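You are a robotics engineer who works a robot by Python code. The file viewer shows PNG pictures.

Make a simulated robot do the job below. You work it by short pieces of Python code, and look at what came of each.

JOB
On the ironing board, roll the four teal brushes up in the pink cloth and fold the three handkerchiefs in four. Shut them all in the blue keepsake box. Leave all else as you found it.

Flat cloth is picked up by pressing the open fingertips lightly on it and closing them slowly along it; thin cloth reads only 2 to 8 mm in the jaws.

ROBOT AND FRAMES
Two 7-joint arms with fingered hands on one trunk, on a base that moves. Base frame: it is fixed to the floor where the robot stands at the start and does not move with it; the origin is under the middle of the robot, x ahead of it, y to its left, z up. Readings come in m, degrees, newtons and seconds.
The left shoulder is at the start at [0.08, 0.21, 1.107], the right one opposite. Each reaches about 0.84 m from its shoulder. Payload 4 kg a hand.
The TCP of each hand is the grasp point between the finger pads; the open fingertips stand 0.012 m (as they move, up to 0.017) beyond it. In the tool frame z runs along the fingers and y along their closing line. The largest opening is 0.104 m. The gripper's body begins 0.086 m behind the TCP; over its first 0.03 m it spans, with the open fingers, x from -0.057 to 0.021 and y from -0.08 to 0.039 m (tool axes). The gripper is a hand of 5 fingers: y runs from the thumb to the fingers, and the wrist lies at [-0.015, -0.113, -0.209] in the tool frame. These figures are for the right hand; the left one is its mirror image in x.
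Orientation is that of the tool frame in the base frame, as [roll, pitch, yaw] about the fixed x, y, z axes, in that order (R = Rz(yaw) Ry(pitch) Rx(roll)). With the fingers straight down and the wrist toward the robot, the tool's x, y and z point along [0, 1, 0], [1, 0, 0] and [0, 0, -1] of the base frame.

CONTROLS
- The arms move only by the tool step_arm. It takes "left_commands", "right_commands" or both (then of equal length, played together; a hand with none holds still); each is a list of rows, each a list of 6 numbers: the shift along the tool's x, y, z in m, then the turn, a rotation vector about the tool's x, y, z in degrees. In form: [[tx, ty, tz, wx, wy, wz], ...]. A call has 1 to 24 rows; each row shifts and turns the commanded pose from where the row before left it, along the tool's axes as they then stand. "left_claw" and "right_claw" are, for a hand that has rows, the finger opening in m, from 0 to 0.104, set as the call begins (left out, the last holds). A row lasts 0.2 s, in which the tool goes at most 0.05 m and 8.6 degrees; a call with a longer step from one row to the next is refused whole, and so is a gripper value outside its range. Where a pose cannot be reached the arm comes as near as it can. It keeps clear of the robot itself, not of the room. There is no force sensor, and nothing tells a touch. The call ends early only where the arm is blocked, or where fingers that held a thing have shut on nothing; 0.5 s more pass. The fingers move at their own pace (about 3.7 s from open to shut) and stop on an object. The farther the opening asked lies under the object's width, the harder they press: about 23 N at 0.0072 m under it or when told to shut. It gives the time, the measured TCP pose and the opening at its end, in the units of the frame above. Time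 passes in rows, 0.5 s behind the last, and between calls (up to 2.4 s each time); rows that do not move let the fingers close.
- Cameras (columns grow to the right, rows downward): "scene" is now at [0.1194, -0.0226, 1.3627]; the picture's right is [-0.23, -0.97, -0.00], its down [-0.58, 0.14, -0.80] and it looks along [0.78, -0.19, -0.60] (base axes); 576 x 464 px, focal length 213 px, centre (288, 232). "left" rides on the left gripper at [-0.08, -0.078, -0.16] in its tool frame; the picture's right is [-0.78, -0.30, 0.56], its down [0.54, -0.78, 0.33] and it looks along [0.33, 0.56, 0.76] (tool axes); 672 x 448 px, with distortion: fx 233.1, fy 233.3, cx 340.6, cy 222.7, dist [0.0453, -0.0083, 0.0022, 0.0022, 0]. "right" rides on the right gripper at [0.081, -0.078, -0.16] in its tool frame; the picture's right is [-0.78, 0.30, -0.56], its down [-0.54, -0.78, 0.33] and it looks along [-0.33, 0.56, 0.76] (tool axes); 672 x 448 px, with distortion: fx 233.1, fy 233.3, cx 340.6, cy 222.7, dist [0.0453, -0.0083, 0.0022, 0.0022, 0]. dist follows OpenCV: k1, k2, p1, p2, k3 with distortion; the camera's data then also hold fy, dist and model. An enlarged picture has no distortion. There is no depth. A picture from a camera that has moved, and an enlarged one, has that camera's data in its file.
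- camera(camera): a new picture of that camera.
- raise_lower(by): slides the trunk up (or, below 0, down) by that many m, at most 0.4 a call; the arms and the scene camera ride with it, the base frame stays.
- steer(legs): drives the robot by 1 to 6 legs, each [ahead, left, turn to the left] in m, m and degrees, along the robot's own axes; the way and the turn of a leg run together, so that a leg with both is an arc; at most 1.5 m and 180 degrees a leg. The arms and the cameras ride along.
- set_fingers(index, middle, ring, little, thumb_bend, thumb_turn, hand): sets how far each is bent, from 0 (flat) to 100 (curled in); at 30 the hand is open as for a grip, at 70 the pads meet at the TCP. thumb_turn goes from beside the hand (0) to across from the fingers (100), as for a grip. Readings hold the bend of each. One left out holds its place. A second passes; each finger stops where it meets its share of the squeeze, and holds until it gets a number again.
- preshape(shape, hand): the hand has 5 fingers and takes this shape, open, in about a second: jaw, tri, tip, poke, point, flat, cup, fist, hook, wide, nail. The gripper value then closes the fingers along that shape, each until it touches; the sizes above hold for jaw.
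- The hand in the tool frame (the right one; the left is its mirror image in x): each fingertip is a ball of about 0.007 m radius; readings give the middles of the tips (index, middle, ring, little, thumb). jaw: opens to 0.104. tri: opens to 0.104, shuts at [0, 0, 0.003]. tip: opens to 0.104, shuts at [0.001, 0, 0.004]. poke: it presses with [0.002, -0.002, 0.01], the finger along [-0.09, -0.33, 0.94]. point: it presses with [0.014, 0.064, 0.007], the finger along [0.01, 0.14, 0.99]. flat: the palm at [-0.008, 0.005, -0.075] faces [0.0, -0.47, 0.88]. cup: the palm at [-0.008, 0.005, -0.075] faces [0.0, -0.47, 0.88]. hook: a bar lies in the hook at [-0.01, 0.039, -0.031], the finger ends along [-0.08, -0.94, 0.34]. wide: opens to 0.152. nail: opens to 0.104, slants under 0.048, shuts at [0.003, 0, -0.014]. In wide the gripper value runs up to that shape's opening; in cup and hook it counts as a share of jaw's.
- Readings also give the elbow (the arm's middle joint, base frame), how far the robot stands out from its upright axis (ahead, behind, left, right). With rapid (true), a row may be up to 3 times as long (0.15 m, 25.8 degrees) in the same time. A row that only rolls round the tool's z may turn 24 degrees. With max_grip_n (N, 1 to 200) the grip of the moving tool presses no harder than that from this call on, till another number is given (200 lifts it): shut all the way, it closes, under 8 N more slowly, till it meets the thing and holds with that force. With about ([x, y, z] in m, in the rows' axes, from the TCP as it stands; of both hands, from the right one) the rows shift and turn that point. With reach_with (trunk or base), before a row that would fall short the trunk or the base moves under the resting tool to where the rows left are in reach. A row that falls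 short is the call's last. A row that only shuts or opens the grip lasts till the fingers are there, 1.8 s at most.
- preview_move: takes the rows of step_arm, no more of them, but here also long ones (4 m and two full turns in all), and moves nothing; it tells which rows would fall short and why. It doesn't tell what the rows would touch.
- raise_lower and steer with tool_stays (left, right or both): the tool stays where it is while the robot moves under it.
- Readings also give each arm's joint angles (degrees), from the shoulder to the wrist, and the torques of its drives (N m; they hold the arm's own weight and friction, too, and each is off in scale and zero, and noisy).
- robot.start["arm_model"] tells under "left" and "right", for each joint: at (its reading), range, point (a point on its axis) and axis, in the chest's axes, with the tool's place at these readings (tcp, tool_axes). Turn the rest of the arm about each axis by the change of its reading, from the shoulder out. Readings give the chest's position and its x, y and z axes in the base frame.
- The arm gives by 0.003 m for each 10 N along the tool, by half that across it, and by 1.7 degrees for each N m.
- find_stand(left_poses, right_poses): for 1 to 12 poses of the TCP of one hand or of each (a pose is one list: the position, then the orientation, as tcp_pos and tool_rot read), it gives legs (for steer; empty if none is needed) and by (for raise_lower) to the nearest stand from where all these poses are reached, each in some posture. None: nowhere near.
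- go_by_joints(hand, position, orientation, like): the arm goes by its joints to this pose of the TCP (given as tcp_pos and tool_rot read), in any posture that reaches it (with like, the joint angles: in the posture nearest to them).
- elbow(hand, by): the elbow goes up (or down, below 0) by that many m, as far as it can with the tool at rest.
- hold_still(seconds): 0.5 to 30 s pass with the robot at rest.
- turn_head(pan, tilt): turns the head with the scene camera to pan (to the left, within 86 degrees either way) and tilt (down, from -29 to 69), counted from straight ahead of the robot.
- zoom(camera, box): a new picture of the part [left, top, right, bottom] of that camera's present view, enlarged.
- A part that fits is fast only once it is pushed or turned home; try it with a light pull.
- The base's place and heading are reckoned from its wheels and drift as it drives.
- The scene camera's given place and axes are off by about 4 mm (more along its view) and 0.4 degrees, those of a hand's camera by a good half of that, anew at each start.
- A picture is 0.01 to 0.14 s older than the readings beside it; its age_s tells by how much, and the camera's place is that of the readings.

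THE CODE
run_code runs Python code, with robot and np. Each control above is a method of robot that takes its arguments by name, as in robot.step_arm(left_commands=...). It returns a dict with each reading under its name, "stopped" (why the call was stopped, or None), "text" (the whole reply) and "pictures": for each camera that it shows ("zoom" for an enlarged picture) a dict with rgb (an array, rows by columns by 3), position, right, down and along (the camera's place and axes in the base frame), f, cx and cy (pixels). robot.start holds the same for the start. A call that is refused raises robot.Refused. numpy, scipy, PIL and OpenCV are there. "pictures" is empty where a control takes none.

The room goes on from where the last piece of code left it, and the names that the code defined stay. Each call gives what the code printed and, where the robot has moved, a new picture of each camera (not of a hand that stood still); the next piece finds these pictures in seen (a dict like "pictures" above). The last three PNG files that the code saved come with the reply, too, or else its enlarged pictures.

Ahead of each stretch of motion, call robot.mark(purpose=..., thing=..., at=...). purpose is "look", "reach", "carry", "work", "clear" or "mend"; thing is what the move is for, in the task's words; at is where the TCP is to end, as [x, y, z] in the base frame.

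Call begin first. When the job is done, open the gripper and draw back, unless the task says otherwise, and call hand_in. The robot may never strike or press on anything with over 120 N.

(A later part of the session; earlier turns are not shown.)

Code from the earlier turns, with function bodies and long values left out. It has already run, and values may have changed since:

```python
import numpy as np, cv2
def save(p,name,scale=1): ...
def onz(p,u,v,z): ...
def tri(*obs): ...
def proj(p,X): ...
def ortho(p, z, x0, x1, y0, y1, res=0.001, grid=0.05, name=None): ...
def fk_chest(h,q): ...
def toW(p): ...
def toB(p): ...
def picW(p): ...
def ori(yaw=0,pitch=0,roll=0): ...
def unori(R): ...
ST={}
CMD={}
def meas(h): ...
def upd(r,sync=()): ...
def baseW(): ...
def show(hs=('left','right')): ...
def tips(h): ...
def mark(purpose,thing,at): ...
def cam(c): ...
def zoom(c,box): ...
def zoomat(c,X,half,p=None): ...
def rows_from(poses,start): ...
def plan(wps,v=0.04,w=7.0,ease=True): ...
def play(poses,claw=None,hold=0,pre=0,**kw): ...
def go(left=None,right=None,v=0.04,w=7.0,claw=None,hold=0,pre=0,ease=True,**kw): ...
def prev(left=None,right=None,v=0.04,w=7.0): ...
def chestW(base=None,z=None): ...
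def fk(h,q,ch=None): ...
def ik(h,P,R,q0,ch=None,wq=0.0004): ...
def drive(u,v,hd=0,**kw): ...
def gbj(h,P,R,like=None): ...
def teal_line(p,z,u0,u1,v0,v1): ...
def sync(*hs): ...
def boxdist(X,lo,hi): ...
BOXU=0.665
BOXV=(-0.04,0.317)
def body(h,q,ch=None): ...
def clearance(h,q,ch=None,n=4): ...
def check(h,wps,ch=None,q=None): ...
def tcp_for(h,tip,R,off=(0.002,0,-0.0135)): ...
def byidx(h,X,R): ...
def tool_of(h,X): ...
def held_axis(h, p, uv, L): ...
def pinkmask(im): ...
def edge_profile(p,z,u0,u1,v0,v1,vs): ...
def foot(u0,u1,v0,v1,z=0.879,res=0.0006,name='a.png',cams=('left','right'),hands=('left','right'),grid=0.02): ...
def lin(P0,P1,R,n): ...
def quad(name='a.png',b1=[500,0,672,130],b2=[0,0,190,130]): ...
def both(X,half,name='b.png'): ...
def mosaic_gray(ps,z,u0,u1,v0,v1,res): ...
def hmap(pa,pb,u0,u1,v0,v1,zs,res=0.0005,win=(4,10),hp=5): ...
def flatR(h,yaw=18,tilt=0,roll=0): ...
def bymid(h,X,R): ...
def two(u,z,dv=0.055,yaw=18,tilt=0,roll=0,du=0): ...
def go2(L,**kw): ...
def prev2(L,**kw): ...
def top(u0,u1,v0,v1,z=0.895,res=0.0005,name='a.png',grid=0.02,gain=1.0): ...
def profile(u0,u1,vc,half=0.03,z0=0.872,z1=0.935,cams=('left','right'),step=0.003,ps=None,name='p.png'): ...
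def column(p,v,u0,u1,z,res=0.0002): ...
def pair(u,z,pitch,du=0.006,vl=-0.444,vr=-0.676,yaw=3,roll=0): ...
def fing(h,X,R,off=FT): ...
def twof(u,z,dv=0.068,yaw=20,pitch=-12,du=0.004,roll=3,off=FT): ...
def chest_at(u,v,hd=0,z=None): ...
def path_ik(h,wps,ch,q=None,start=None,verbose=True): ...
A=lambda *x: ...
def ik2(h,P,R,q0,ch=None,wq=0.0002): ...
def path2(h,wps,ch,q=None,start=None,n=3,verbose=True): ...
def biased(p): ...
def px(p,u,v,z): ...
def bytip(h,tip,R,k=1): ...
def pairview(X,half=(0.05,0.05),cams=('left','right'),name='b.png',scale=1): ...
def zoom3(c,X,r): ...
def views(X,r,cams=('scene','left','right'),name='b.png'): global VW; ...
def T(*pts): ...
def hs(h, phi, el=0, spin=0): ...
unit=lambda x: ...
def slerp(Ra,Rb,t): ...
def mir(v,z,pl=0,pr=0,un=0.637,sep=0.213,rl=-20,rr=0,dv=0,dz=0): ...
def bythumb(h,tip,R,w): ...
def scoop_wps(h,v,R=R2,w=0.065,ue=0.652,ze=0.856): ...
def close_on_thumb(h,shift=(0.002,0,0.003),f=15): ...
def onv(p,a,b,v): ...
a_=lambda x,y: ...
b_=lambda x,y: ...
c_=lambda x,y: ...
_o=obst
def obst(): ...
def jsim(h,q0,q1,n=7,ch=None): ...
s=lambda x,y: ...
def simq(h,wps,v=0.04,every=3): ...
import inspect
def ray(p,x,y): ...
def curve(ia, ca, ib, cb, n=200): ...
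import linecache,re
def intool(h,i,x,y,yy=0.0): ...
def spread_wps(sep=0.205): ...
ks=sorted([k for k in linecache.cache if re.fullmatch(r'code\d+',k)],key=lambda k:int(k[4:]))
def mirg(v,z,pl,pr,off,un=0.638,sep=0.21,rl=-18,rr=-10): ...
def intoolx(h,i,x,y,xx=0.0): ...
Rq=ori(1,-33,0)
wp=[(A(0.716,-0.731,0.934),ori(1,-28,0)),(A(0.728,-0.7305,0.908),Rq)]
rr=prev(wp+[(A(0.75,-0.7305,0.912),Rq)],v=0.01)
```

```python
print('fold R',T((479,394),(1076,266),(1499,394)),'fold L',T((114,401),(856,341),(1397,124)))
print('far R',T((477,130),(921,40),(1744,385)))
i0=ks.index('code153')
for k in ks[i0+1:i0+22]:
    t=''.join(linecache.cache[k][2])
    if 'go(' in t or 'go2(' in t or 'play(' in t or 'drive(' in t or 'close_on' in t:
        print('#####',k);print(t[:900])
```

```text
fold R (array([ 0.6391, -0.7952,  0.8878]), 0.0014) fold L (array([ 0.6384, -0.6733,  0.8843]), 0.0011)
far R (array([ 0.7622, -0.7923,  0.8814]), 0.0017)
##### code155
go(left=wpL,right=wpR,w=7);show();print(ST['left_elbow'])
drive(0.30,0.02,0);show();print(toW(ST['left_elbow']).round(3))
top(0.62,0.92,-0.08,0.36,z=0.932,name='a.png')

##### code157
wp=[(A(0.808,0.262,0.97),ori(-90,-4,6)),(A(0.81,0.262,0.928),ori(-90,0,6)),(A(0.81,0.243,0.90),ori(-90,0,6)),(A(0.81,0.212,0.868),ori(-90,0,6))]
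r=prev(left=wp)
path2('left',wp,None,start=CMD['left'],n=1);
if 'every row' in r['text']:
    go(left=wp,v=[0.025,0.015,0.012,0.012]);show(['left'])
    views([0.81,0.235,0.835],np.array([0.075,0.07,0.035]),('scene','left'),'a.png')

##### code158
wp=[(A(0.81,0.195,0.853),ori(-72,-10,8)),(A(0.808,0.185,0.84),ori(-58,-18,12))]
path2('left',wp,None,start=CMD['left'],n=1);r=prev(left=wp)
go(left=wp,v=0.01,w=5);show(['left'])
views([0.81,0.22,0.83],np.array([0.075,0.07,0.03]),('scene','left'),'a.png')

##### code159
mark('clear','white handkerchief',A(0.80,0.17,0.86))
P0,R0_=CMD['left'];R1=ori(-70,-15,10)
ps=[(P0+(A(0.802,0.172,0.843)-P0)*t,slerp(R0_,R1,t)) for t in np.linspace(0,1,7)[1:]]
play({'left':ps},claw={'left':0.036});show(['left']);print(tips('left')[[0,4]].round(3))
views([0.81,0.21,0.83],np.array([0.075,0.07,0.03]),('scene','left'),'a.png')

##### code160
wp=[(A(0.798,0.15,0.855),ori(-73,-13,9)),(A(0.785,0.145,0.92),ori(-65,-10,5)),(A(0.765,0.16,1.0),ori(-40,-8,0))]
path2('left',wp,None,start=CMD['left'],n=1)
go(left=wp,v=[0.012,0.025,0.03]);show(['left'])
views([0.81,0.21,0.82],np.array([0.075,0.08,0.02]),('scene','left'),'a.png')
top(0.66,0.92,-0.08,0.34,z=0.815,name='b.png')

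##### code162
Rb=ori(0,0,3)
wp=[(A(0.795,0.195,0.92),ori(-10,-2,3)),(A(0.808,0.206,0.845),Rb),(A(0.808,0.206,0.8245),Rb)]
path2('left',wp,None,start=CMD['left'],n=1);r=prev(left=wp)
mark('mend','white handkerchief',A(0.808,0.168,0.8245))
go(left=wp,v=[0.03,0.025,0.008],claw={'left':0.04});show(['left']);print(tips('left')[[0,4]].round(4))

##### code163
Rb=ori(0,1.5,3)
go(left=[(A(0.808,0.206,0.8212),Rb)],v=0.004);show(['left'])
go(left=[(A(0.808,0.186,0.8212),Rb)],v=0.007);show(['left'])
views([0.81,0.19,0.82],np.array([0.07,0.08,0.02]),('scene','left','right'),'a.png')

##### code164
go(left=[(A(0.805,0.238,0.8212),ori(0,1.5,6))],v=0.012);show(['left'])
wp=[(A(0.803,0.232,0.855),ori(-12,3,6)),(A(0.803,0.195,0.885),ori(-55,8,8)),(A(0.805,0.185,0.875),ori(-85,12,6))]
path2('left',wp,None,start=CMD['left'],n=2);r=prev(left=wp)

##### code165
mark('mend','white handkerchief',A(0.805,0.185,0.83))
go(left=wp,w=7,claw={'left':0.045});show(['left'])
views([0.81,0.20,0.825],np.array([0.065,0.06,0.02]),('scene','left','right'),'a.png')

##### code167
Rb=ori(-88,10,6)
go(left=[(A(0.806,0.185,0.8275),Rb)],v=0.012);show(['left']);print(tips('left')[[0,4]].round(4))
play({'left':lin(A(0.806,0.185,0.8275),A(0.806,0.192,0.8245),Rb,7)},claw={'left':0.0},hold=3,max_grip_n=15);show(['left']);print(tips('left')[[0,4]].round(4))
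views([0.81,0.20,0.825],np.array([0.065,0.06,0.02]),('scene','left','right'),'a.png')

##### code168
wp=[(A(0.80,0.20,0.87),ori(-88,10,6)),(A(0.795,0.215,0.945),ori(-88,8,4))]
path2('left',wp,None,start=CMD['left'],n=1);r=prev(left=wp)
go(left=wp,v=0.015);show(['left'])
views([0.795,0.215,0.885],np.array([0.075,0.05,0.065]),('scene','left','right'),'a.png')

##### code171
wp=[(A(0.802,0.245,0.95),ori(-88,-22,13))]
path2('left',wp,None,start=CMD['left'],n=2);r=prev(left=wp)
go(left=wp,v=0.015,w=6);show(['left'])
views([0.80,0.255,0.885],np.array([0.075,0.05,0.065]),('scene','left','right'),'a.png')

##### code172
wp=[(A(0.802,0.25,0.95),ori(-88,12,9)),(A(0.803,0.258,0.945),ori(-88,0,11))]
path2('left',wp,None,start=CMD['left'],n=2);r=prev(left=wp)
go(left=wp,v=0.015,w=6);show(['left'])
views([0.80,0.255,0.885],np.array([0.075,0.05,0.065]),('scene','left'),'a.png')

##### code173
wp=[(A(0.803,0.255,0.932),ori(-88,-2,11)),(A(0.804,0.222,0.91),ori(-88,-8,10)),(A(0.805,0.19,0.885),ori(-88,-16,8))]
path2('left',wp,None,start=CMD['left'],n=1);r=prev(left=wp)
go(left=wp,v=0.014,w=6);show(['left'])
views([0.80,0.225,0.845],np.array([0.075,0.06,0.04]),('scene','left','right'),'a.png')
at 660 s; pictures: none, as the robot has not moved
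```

```python
print(obst())
vS=-0.735;wS=0.05;RS=ori(0,68,0)
rw=[(A(0.615,-0.86,0.96),ori(28,30,0)),(A(0.60,-0.76,0.90),ori(5,60,0)),bythumb('right',[0.628,vS,0.852],RS,wS),bythumb('right',[0.642,vS,0.858],RS,wS),bythumb('right',[0.644,vS,0.872],RS,wS)]
lw=[(A(0.745,-0.70,0.965),ori(0,-20,0)),(A(0.68,-0.60,1.01),ori(-12,0,0)),(A(0.65,-0.57,1.01),ori(-20,8,0)),(A(0.645,-0.565,1.01),ori(-21,9,0)),(A(0.64,-0.56,1.01),ori(-22,10,0))]
vv=[0.03,0.03,0.025,0.007,0.007]
prev(lw,rw,v=vv);simq('right',rw);simq('left',lw)
print('box');ch=chest_at(0.30,0.08,0,1.287)
bw=[(A(0.80,-0.02,1.06),ori(90,0,0)),(A(0.815,0.0,0.935),ori(90,0,-6)),(A(0.815,0.05,0.885),ori(90,-16,-6)),(A(0.815,0.10,0.832),ori(90,-44,-5)),(A(0.815,0.13,0.85),ori(90,-40,-5))]
q=[-2,90,-52,60,97,-90,-40]
path2('right',bw,ch,q=q,n=3)
```

```text
{'bfront': ([0.665, -0.04, 0.8], [0.672, 0.317, 0.932]), 'bback': ([0.87, -0.04, 0.8], [0.877, 0.317, 0.932]), 'bright': ([0.665, -0.04, 0.8], [0.877, -0.033, 0.932]), 'bleft': ([0.665, 0.31, 0.8], [0.877, 0.317, 0.932]), 'wall': ([1.11, -3, 0], [1.3, 3, 2.5]), 'cart': ([0.66, -0.1, 0.7], [1.1, 0.367, 0.803]), 'board': ([0.645, -1.24, 0.85], [1.04, -0.3, 0.877]), 'nose': ([0.78, -0.3, 0.85], [1.0, -0.11, 0.877]), 'rack': ([0.45, 0.63, 0], [0.95, 0.7, 1.6]), 'clothes': ([-0.5, 0.44, 0.5], [0.33, 0.9, 1.5]), 'iron': ([0.74, -1.45, 0.86], [1.08, -1.24, 1.06]), 'lid0': ([0.87, -0.04, 0.932], [0.91, 0.317, 0.9870000000000001]), 'lid1': ([0.88, -0.04, 0.9870000000000001], [0.92, 0.317, 1.042]), 'lid2': ([0.89, -0.04, 1.042], [0.93, 0.317, 1.097]), 'lid3': ([0.9, -0.04, 1.097], [0.9400000000000001, 0.317, 1.1520000000000001])}
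17 rows; every row is in reach
left fingertips at the last pose, as now bent (base frame): [[0.607, -0.633, 1.01], [0.575, -0.606, 1.055], [0.579, -0.59, 1.062], [0.582, -0.578, 1.069], [0.557, -0.607, 1.001]]
right fingertips at the last pose, as now bent (base frame): [[0.589, -0.796, 0.92], [0.533, -0.798, 0.918], [0.522, -0.814, 0.918], [0.516, -0.825, 0.919], [0.574, -0.794, 0.884]]
   [ 34.  34. -40. 104.  45. -84. -20.] 0.0 [ 0.322 -1.108  0.965]
   [ 33.  11. -42. 115.  26. -62. -16.] 0.0 [ 0.227 -1.045  0.924]
   [ 35. -15. -53. 112.  -2. -23. -10.] 0.0 [ 0.118 -0.974  0.934]
   [ 57. -37. -65.  87. -12.  25. -22.] 0.0 [ 0.081 -0.866  0.985]
   [ 81. -38. -81.  65. -16.  44. -25.] 0.0 [ 0.149 -0.827  0.988]
  worst (0.028, 'hand', 'board')
   [ -1.  77. -56.  27.  51. -86.  24.] 0.0 [ 0.486 -0.579  1.141]
   [ 23.  69. -58.  71.  45. -88.  30.] 0.0 [ 0.443 -0.465  1.103]
   [ 52.  55. -59. 101.  47. -80.  11.] 0.0 [ 0.331 -0.391  1.041]
   [ 61.  50. -59. 106.  52. -77.  -1.] 0.0 [ 0.288 -0.388  1.019]
  worst (0.055, 'hand', 'board')
box
   right [ 0.8  -0.02  1.06] e 0.0 margin 30 q [ 37.  68. -66.  80.  93. -85. -52.] el [ 0.59 -0.31  1.17] [(0.037, 'hand', 'lid2')]
   right [0.815 0.    0.935] e 0.0 margin 45 q [ 36.  55. -75.  76.  82. -70. -63.] el [ 0.57 -0.29  1.11] [(0.006, 'hand', 'lid0')]
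   right [0.815 0.05  0.885] e 0.0 margin 48 q [ 19.  59. -81.  68.  69. -67. -48.] el [ 0.62 -0.23  1.13] [(0.005, 'hand', 'lid0')]
   right [0.815 0.1   0.832] e 0.0 margin 29 q [-18.  64. -85.  31.  64. -74. -40.] el [ 0.65 -0.07  1.16] [(0.004, 'hand', 'bback')]
   right [0.815 0.13  0.85 ] e 0.0 margin 30 q [-19.  66. -83.  32.  66. -73. -40.] el [ 0.65 -0.06  1.16] [(0.004, 'hand', 'bback')]
at 660 s; pictures: scene
```

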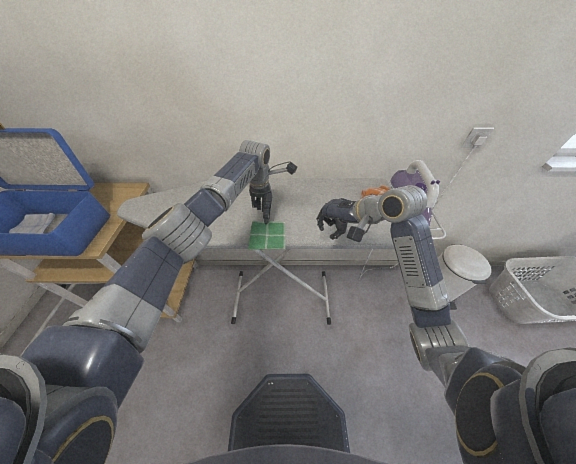

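```python
def simq2(h,wps,ch,start,q=None,n=4):
    q=np.array(q if q is not None else ST[h+'_joint angles']);P0,R0_=start
    for P1,R1 in wps:
        for k in range(1,n+1):
            q,e,el=ik(h,P0+(P1-P0)*k/n,slerp(R0_,R1,k/n),q,ch)
        P0,R0_=P1,R1;print('  ',h,P1.round(3),q.round(0),e,el,clearance(h,q,ch,1))
    return q
for bu,bv,cz in[(0.11,-0.62,1.221),(0.11,-0.66,1.221),(0.11,-0.66,1.287)]:
    print(bu,bv,cz)
    st=(CMD['right'][0]+A(bu-0.115,bv+0.80,cz-1.221),CMD['right'][1])
    RS=ori(0,64,0)
    rw=[(A(0.60,-0.735,0.92),ori(10,50,0)),bythumb('right',[0.628,vS,0.852],RS,wS),bythumb('right',[0.644,vS,0.872],RS,wS),(A(0.66,vS,0.93),ori(0,48,0)),(A(0.685,vS,1.0),ori(10,30,0)),(A(0.65,vS,1.06),ori(50,10,0)),(A(0.61,vS,1.06),ori(90,0,0))]
    simq2('right',rw,chest_at(bu,bv,0,cz),st)
```

```text
0.11 -0.62 1.221
   right [ 0.6   -0.735  0.92 ] [ 10. -20. -16. 110.  47.  -6. -53.] 0.0001 [ 0.074 -0.817  0.945] [(0.092, 'hand', 'board')]
   right [ 0.64  -0.735  0.883] [-11. -10.  -8.  85.  36.  32. -37.] 0.0 [ 0.123 -0.847  0.929] [(0.042, 'hand', 'board')]
   right [ 0.656 -0.735  0.903] [ -9.  -8.  -9.  87.  40.  28. -41.] 0.0 [ 0.134 -0.844  0.927] [(0.027, 'hand', 'board')]
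   right [ 0.66  -0.735  0.93 ] [  -4.   -5.  -14.  103.  125.   22. -126.] 0.0 [ 0.148 -0.839  0.924] [(0.049, 'hand', 'board')]
   right [ 0.685 -0.735  1.   ] [ -27.   16.    9.  109.  162.   58. -170.] 0.0208 [ 0.249 -0.799  0.928] [(0.118, 'hand', 'board')]
   right [ 0.65  -0.735  1.06 ] [  -2.   21.  -39.  120.  162.   84. -170.] 0.117 [ 0.285 -0.84   0.935] [(0.177, 'hand', 'board')]
   right [ 0.61  -0.735  1.06 ] [  38.  117. -115.   80.  160.  -58.  -76.] 0.0 [ 0.388 -1.007  1.367] [(0.21, 'hand', 'board')]
0.11 -0.66 1.221
   right [ 0.6   -0.735  0.92 ] [ 26. -22. -36. 108.  23.  -4. -36.] 0.0 [ 0.075 -0.827  0.948] [(0.092, 'hand', 'board')]
   right [ 0.64  -0.735  0.883] [ 31. -12. -49.  83.  29.  32. -38.] 0.0 [ 0.123 -0.846  0.93 ] [(0.043, 'hand', 'board')]
   right [ 0.656 -0.735  0.903] [ 36.  -9. -55.  85.  37.  29. -44.] 0.0 [ 0.137 -0.851  0.927] [(0.027, 'hand', 'board')]
   right [ 0.66  -0.735  0.93 ] [ 76. -35. -72. 100.  34.  -8. -68.] 0.0 [ 0.132 -0.702  0.98 ] [(0.049, 'hand', 'board')]
   right [ 0.685 -0.735  1.   ] [105. -59. -90. 108. -10. -51. -56.] 0.0028 [ 0.24  -0.617  1.066] [(0.122, 'hand', 'board')]
   right [ 0.65  -0.735  1.06 ] [ 105.  -64. -102.  117.  -23.  -88.  -72.] 0.0863 [ 0.243 -0.607  1.086] [(0.187, 'hand', 'board')]
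   right [ 0.61  -0.735  1.06 ] [ 105.  -64. -108.  114.  -33. -111. -102.] 0.126 [ 0.243 -0.608  1.084] [(0.197, 'hand', 'board')]
0.11 -0.66 1.287
   right [ 0.6   -0.735  0.92 ] [  5. -17. -20.  95.  28.  10. -34.] 0.0001 [ 0.085 -0.868  1.007] [(0.091, 'hand', 'board')]
   right [ 0.64  -0.735  0.883] [  5.  -4. -32.  67.  37.  46. -35.] 0.0 [ 0.156 -0.879  0.989] [(0.043, 'hand', 'board')]
   right [ 0.656 -0.735  0.903] [  5.  -2. -32.  70.  40.  42. -38.] 0.0 [ 0.164 -0.879  0.988] [(0.027, 'hand', 'board')]
   right [ 0.66  -0.735  0.93 ] [ 10.  -4. -35.  89.  90.  25. -90.] 0.0 [ 0.156 -0.876  0.989] [(0.049, 'hand', 'board')]
   right [ 0.685 -0.735  1.   ] [  40.   23.  -73.  101.  162.   49. -139.] 0.0081 [ 0.266 -0.956  1.008] [(0.116, 'hand', 'board')]
   right [ 0.65  -0.735  1.06 ] [  34.  116. -127.   95.  153.   -9.  -39.] 0.0 [ 0.403 -1.033  1.428] [(0.201, 'hand', 'board')]
   right [ 0.61  -0.735  1.06 ] [  33.  107. -115.   80.  149.  -50.  -70.] 0.0 [ 0.422 -1.04   1.382] [(0.21, 'hand', 'board')]
at 660 s; pictures: none, as the robot has not moved
```

```python
vS=-0.735;wS=0.05;RS=ori(0,62,0)
lw=[(A(0.745,-0.73,0.95),ori(0,-22,0)),(A(0.66,-0.73,0.975),ori(0,15,0)),(A(0.605,vS,0.92),ori(0,50,0)),bythumb('left',[0.618,vS,0.855],RS,wS),bythumb('left',[0.640,vS,0.856],RS,wS),bythumb('left',[0.644,vS,0.872],RS,wS)]
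vv=[0.015,0.035,0.03,0.02,0.008,0.006]
rr=prev(lw,v=vv);simq('left',lw)
if 'every row is in reach' in rr['text']:
    mark('reach','green handkerchief',A(0.65,vS,0.89))
    go(lw,v=vv,claw={'left':wS});show(['left']);print(tips('left')[[0,4]].round(4))
    views([0.655,vS,0.885],np.array([0.035,0.065,0.02]),('left','right'),'a.png')
```

```text
22 rows; every row is in reach
left fingertips at the last pose, as now bent (base frame): [[0.598, -0.797, 0.925], [0.539, -0.783, 0.92], [0.532, -0.766, 0.921], [0.526, -0.753, 0.923], [0.571, -0.795, 0.875]]
   [ -2.  77. -56.  25.  52. -85.  24.] 0.0 [ 0.486 -0.584  1.142]
   [ 13.  68. -61.  66.  40. -86.  40.] 0.0 [ 0.46  -0.51   1.101]
   [ 26.  57. -71.  98.  19. -85.  55.] 0.0 [ 0.411 -0.466  1.051]
   [ 38.  44. -92. 113. -13. -78.  67.] 0.0 [ 0.348 -0.443  1.007]
   [  49.   41. -123.  107.  -52.  -76.   95.] 0.0 [ 0.316 -0.425  1.   ]
   [  40.   39. -121.   83.  -70.  -77.  118.] 0.0 [ 0.337 -0.451  0.995]
   [  40.   40. -120.   86.  -69.  -76.  116.] 0.0 [ 0.339 -0.447  0.999]
  worst (0.027, 'hand', 'board')
left [ 0.6564 -0.7356  0.9021] [-0.1 62.  -0. ] err mm [-0.5 -0.6 -0.6] w 0.0493 q [42.7, 37.8, -119.3, 86.5, -71.9, -73.8, 114.5]
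t 665.9 base [ 0.1148 -0.8005  0.3   ] chest z 1.2208
[[ 0.675  -0.7349  0.928 ]
 [ 0.6431 -0.7354  0.8725]]
offsets [  0 672]
at 666 s; pictures: scene, left, a.png
```

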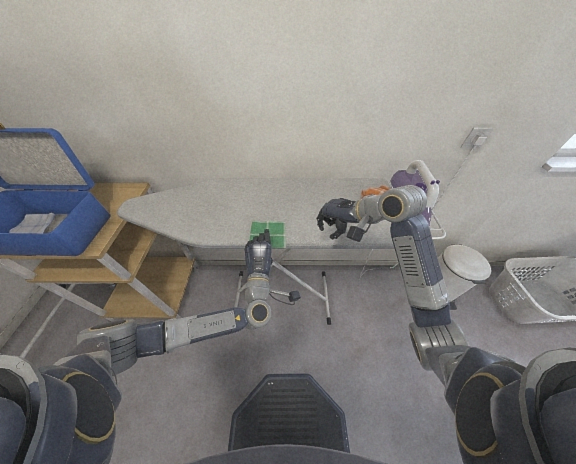

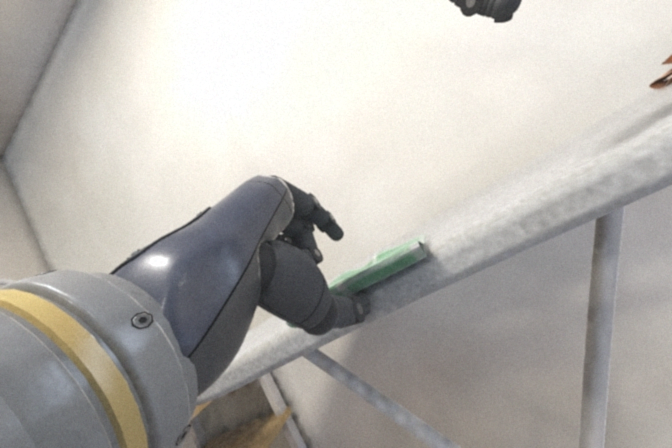

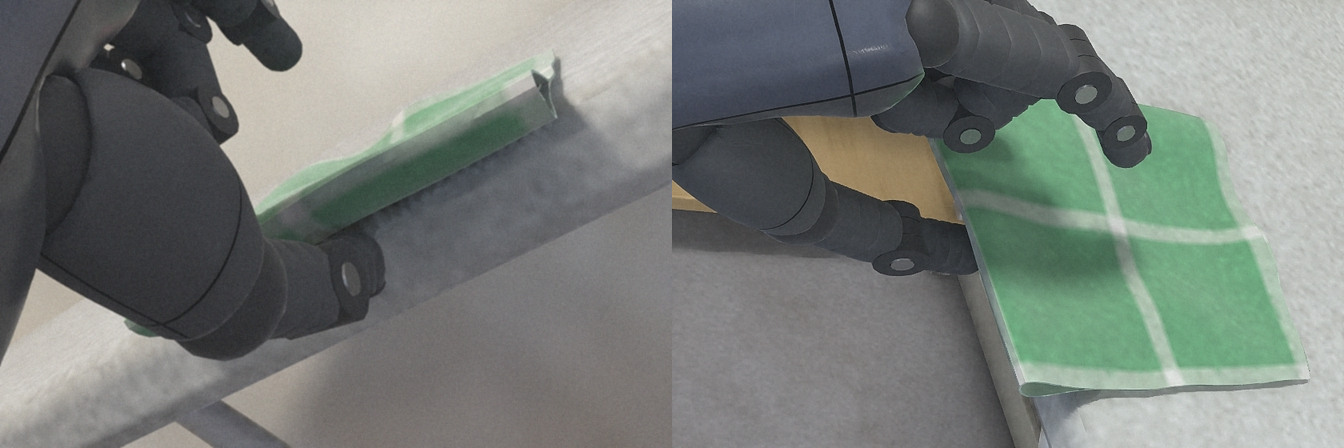

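```python
P,R=CMD['left']
play({'left':lin(P,A(0.6535,vS,0.893),R,8)},claw={'left':0.0},hold=3,max_grip_n=15);show(['left']);print(np.round(ST['left_fingertips'],4)[[0,4]])
views([0.655,vS,0.885],np.array([0.035,0.065,0.02]),('left','right'),'a.png')
```

```text
left [ 0.6525 -0.7349  0.8922] [-0.1 62.1 -0. ] err mm [-1.   0.1 -0.8] w 0.0 q [42.9, 37.1, -120.5, 85.0, -72.9, -74.4, 116.1]
t 668.6 base [ 0.1148 -0.8005  0.3   ] chest z 1.2208
[[-0.0014  0.0041  0.0036]
 [ 0.     -0.0102  0.004 ]]
offsets [  0 672]
at 669 s; pictures: scene, left, a.png
```

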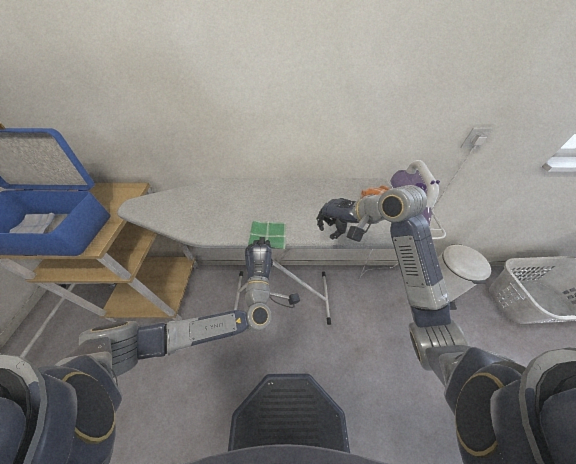

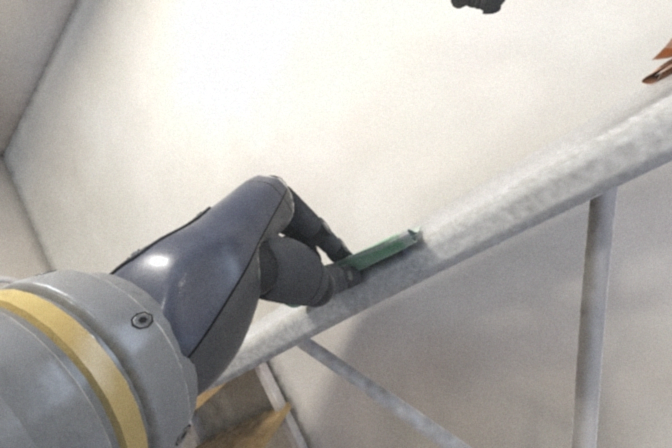

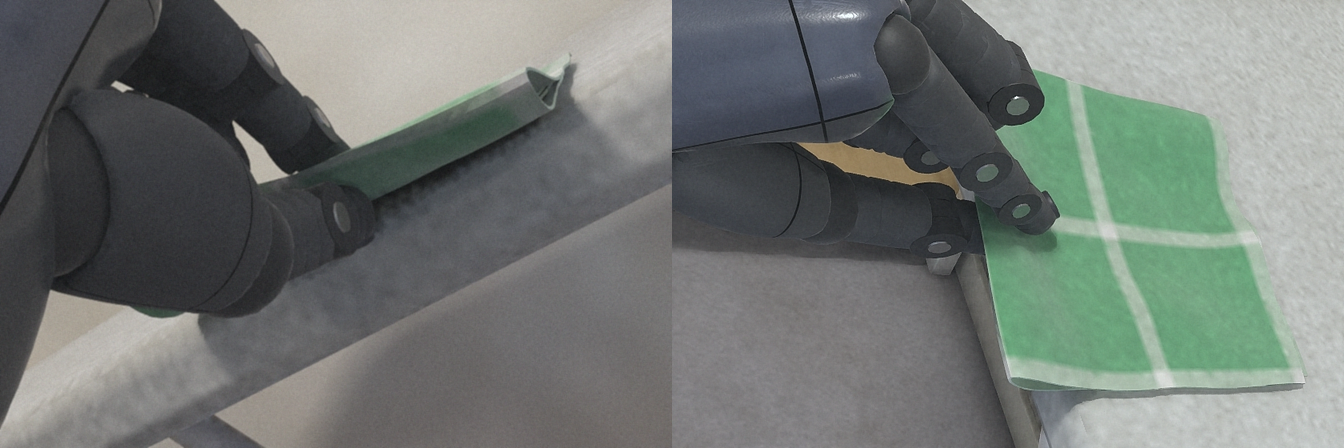

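```python
wp=[(A(0.662,vS,0.93),ori(0,52,0)),(A(0.685,-0.725,0.995),ori(-4,35,0)),(A(0.66,-0.66,1.025),ori(-42,16,2)),(A(0.612,-0.565,1.025),ori(-90,4,5))]
vv=[0.015,0.02,0.025,0.025]
rr=prev(wp,v=vv,w=6);simq('left',wp)
if 'every row is in reach' in rr['text']:
    mark('carry','green handkerchief',A(0.808,0.065,0.83))
    go(wp,v=vv,w=6);show(['left'])
    views([0.612,-0.565,0.965],np.array([0.07,0.04,0.07]),('scene','left','right'),'a.png')
```

```text
23 rows; every row is in reach
left fingertips at the last pose, as now bent (base frame): [[0.552, -0.627, 1.02], [0.558, -0.616, 1.076], [0.574, -0.613, 1.084], [0.584, -0.612, 1.091], [0.554, -0.612, 1.019]]
   [  43.   38. -118.   88.  -68.  -72.  112.] 0.0 [ 0.323 -0.446  0.99 ]
   [ 39.  53. -99. 107. -22. -68.  81.] 0.0 [ 0.367 -0.422  1.041]
   [ 46.  69. -92. 110.  16. -58.  63.] 0.0 [ 0.374 -0.375  1.111]
   [ 56.  86. -94. 104.  65. -35.  23.] 0.0 [ 0.343 -0.33   1.202]
   [ 60.  81. -85.  95. 100. -49. -28.] 0.0 [ 0.324 -0.323  1.171]
   [ 59.  80. -80.  85. 113. -69. -57.] 0.0 [ 0.327 -0.326  1.164]
   [ 58.  82. -78.  78. 117. -82. -73.] 0.0 [ 0.334 -0.328  1.172]
  worst (0.03, 'hand', 'board')
left [ 0.611  -0.5642  1.0243] [-89.9   4.2   5.1] err mm [-1.   0.8 -0.7] w 0.0 q [59.5, 84.1, -81.4, 79.1, 120.2, -79.6, -74.3]
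t 673.6 base [ 0.1148 -0.8005  0.3   ] chest z 1.2203
offsets [   0  576 1248]
at 674 s; pictures: scene, left, a.png
```

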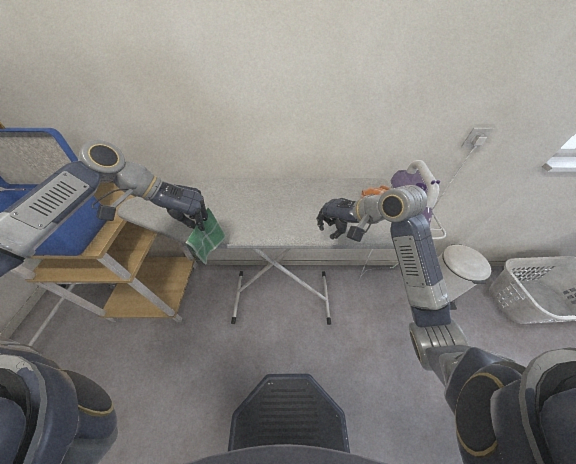

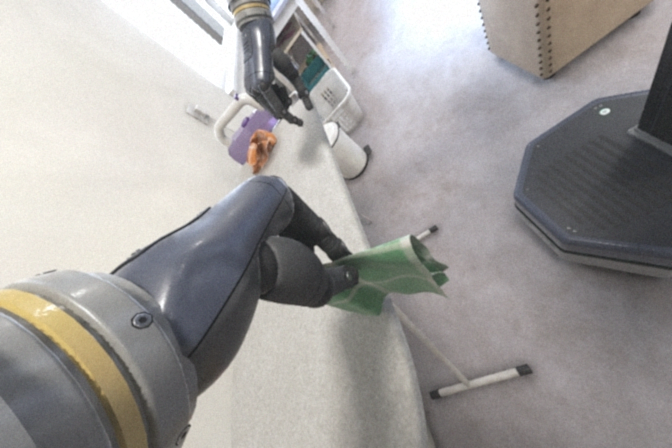

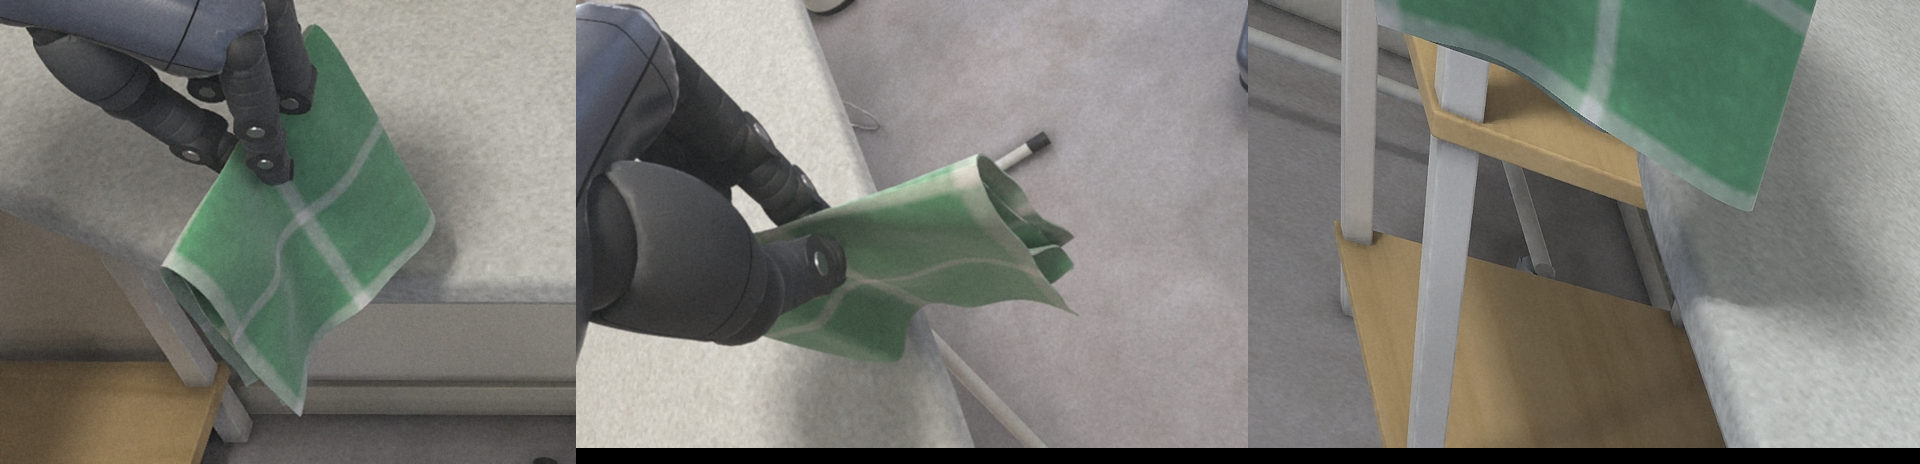

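```python
upd(robot.raise_lower(by=0.066),('left','right'))
drive(0.30,-0.05,0);show()
top(0.62,0.92,-0.08,0.36,z=0.815,name='a.png')
views([0.80,0.185,1.03],np.array([0.07,0.04,0.07]),('scene','left','right'),'b.png')
```

```text
left [0.7963 0.1701 1.0902] [-90.6   4.1   5. ] err mm [0. 0. 0.] w 0.0 q [59.5, 84.2, -81.9, 79.0, 120.4, -79.2, -74.4]
right [ 0.8105 -0.1843  1.0465] [44.7  8.  -0.2] err mm [0. 0. 0.] w 0.0226 q [33.1, 36.7, -39.1, 102.4, 47.0, -86.8, -20.3]
t 680.3 base [ 0.299  -0.0626 -0.4   ] chest z 1.2873
offsets [   0  576 1248]
at 681 s; pictures: scene, right, left, a.png, b.png
```

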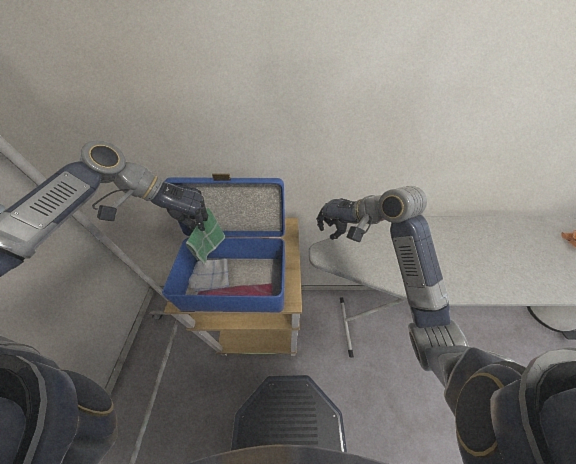

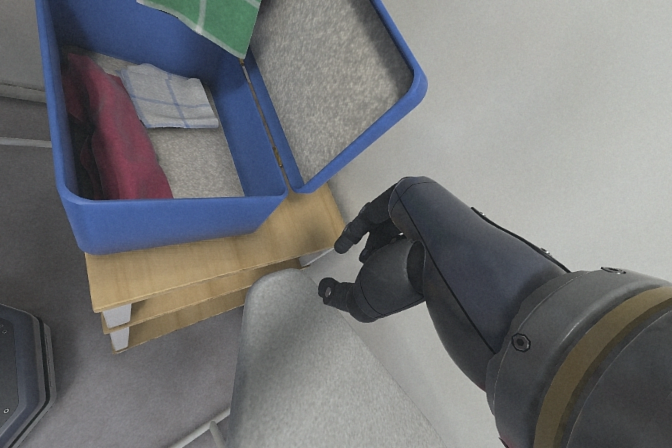

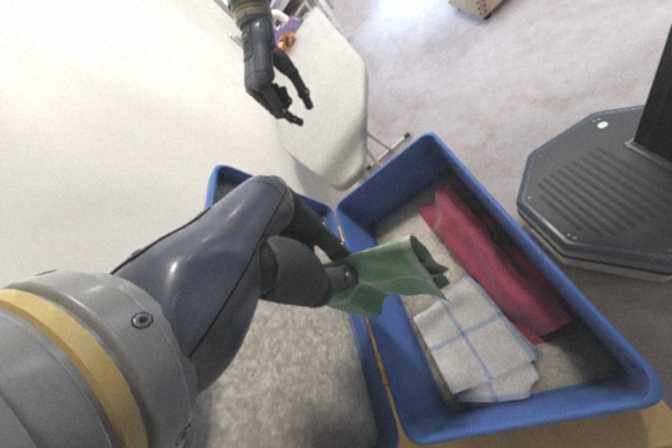

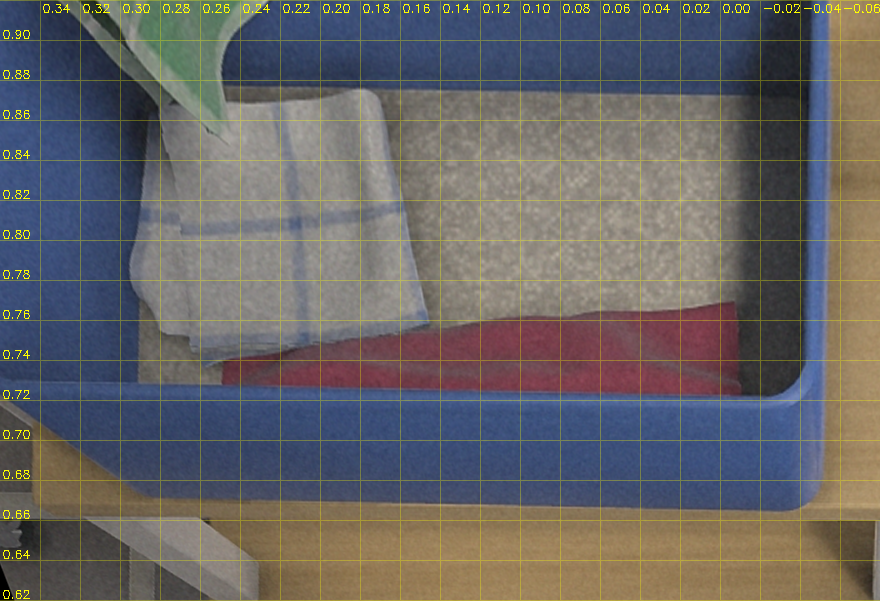

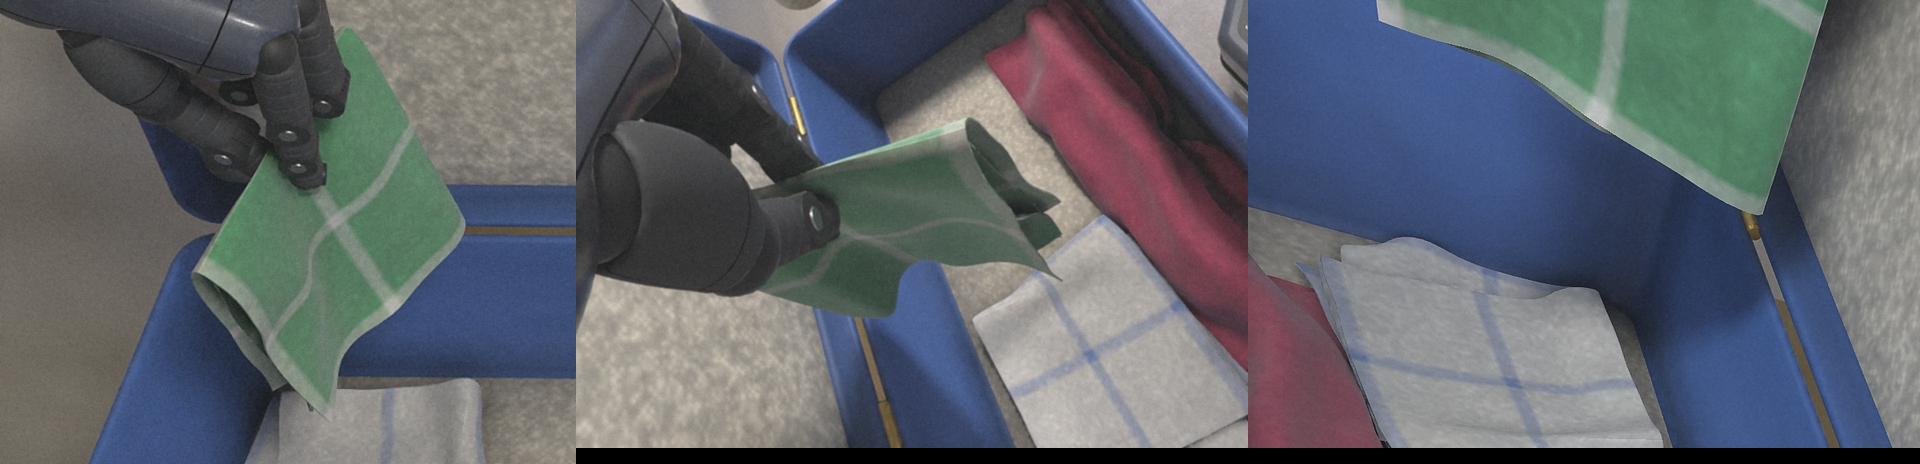

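```python
print('open outer',T((328,417),(1059,203),(1379,20)),T((328,417),(1379,20)))
print('open thumbside',T((275,390),(1061,280)))
print('foldside',T((464,235),(893,316),(1761,213)),T((464,235),(1761,213)))
print('top near',T((193,272),(968,118)))
top(0.62,0.92,-0.08,0.36,z=0.932,name='a.png')
```

```text
open outer (array([0.7483, 0.1774, 0.9808]), 0.0011) (array([0.7487, 0.177 , 0.9811]), 0.0003)
open thumbside (array([0.7634, 0.2043, 0.9791]), 0.0006)
foldside (array([0.866 , 0.1651, 0.9562]), 0.0182) (array([0.8496, 0.1364, 0.9857]), 0.0048)
top near (array([0.7358, 0.1867, 1.1008]), 0.0005)
at 681 s; pictures: a.png
```

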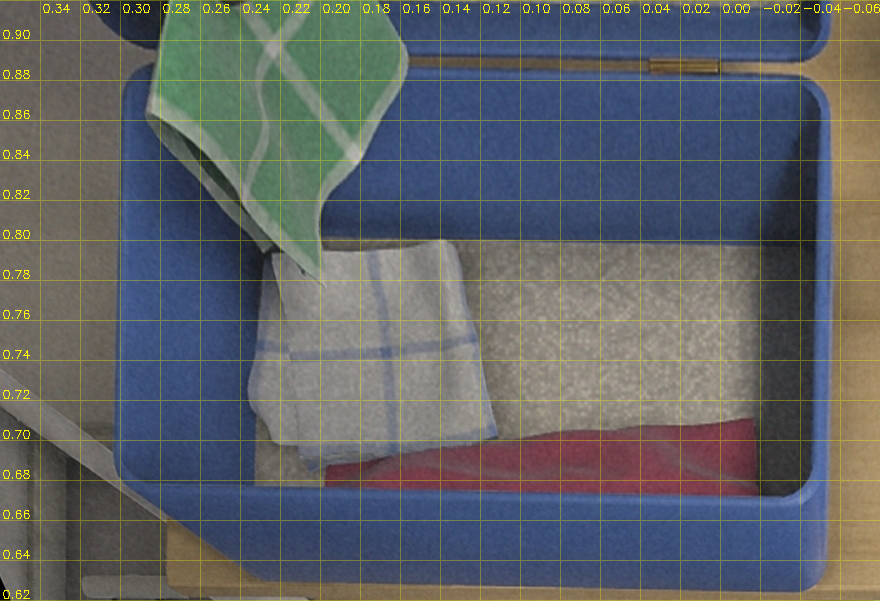

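```python
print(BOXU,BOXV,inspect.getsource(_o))
wp=[(A(0.803,0.195,0.97),ori(-81,2,7)),(A(0.804,0.188,0.935),ori(-80,0,7)),(A(0.805,0.158,0.917),ori(-80,-3,7)),(A(0.805,0.115,0.887),ori(-80,-13,7))]
vv=[0.025,0.015,0.012,0.012]
rr=prev(wp,v=vv);simq('left',wp+[(A(0.805,0.085,0.852),ori(-80,-25,7)),(A(0.805,0.068,0.83),ori(-80,-34,7))])
```

```text
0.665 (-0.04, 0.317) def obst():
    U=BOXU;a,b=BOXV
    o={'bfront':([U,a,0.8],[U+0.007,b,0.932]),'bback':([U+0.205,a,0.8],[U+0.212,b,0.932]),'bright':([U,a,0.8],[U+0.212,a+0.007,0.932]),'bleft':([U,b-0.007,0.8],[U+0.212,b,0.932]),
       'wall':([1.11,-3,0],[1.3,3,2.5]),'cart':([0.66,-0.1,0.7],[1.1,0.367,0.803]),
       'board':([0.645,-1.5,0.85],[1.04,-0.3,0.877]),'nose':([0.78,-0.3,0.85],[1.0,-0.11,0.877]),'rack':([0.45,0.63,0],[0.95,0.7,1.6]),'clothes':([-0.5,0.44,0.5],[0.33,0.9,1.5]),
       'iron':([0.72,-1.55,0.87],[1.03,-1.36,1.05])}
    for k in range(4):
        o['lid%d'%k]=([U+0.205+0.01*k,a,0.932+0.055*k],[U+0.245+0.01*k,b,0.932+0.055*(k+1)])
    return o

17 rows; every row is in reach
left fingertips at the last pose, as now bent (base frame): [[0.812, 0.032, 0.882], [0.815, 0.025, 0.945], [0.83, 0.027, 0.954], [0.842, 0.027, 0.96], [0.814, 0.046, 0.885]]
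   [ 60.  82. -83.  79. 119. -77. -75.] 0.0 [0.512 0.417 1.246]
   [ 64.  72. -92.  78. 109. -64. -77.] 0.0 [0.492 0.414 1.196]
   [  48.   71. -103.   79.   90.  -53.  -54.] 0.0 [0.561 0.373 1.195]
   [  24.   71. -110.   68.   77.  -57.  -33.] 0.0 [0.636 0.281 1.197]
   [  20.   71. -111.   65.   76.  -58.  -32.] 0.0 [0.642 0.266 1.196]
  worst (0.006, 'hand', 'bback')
at 681 s; pictures: scene
```

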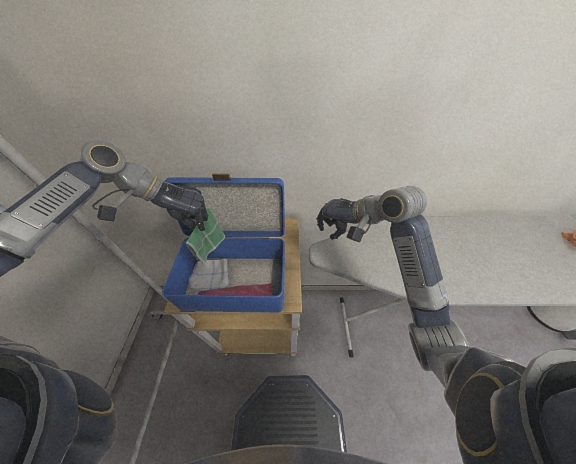

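```python
BOXV=(-0.054,0.301);BOXU=0.671
go(wp,v=vv,w=5);show(['left'])
views([0.805,0.15,0.84],np.array([0.075,0.07,0.04]),('scene','left','right'),'a.png')
```

```text
left [0.8053 0.1161 0.8869] [-80.1 -13.    7.2] err mm [ 0.3  1.1 -0.1] w 0.0 q [46.8, 71.8, -104.1, 79.7, 88.4, -52.1, -51.9]
t 684.4 base [ 0.299  -0.0624 -0.4   ] chest z 1.2865
offsets [   0  576 1248]
at 684 s; pictures: scene, left, a.png
```

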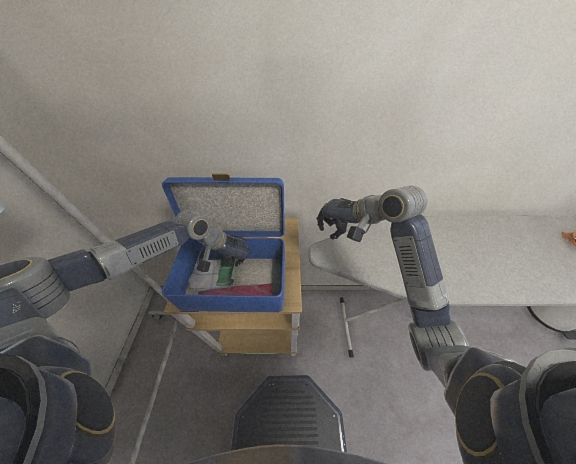

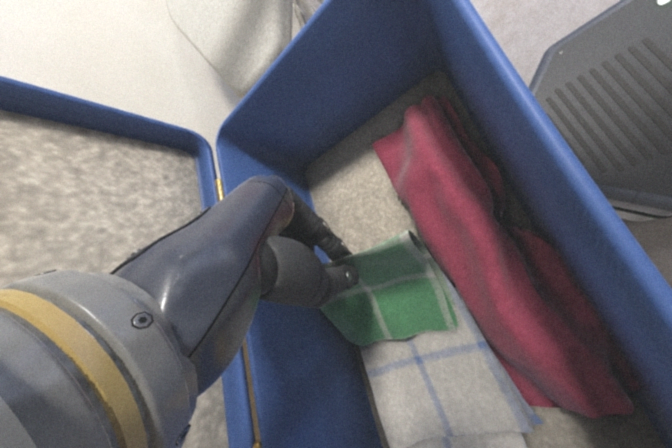

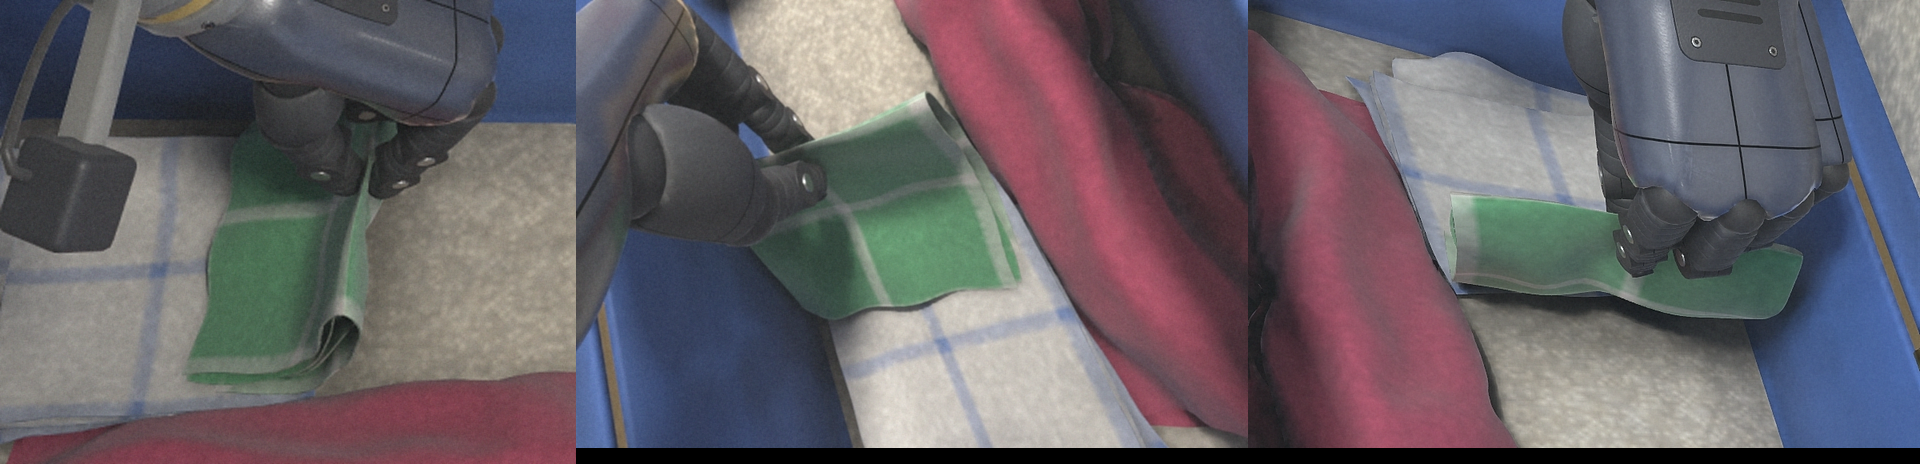

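```python
Rq=ori(-82,-34,7)
wp=[(A(0.806,0.088,0.853),ori(-81,-25,7)),(A(0.806,0.064,0.829),Rq)]
rr=prev(wp,v=0.01);simq('left',wp)
go(wp,v=0.01,w=5);show(['left']);print(tips('left')[[0,4]].round(4))
views([0.805,0.115,0.825],np.array([0.075,0.07,0.02]),('scene','left','right'),'a.png')
```

```text
10 rows; every row is in reach
left fingertips at the last pose, as now bent (base frame): [[0.808, -0.017, 0.823], [0.812, -0.046, 0.879], [0.827, -0.048, 0.888], [0.839, -0.05, 0.894], [0.81, -0.005, 0.831]]
   [  43.   72. -105.   78.   87.  -52.  -49.] 0.0 [0.578 0.361 1.198]
   [  23.   72. -110.   67.   77.  -57.  -34.] 0.0 [0.638 0.279 1.198]
   [  20.   71. -111.   65.   77.  -58.  -33.] 0.0 [0.645 0.263 1.196]
  worst (0.013, 'hand', 'bback')
left [0.8064 0.0646 0.8288] [-81.8 -34.3   6.9] err mm [ 0.4  0.6 -0.2] w 0.0 q [19.9, 71.8, -112.0, 65.3, 77.3, -57.7, -32.3]
t 686.7 base [ 0.299  -0.0624 -0.4   ] chest z 1.2872
[[0.8067 0.063  0.8222]
 [0.8061 0.0747 0.8311]]
offsets [   0  576 1248]
at 687 s; pictures: scene, left, a.png
```

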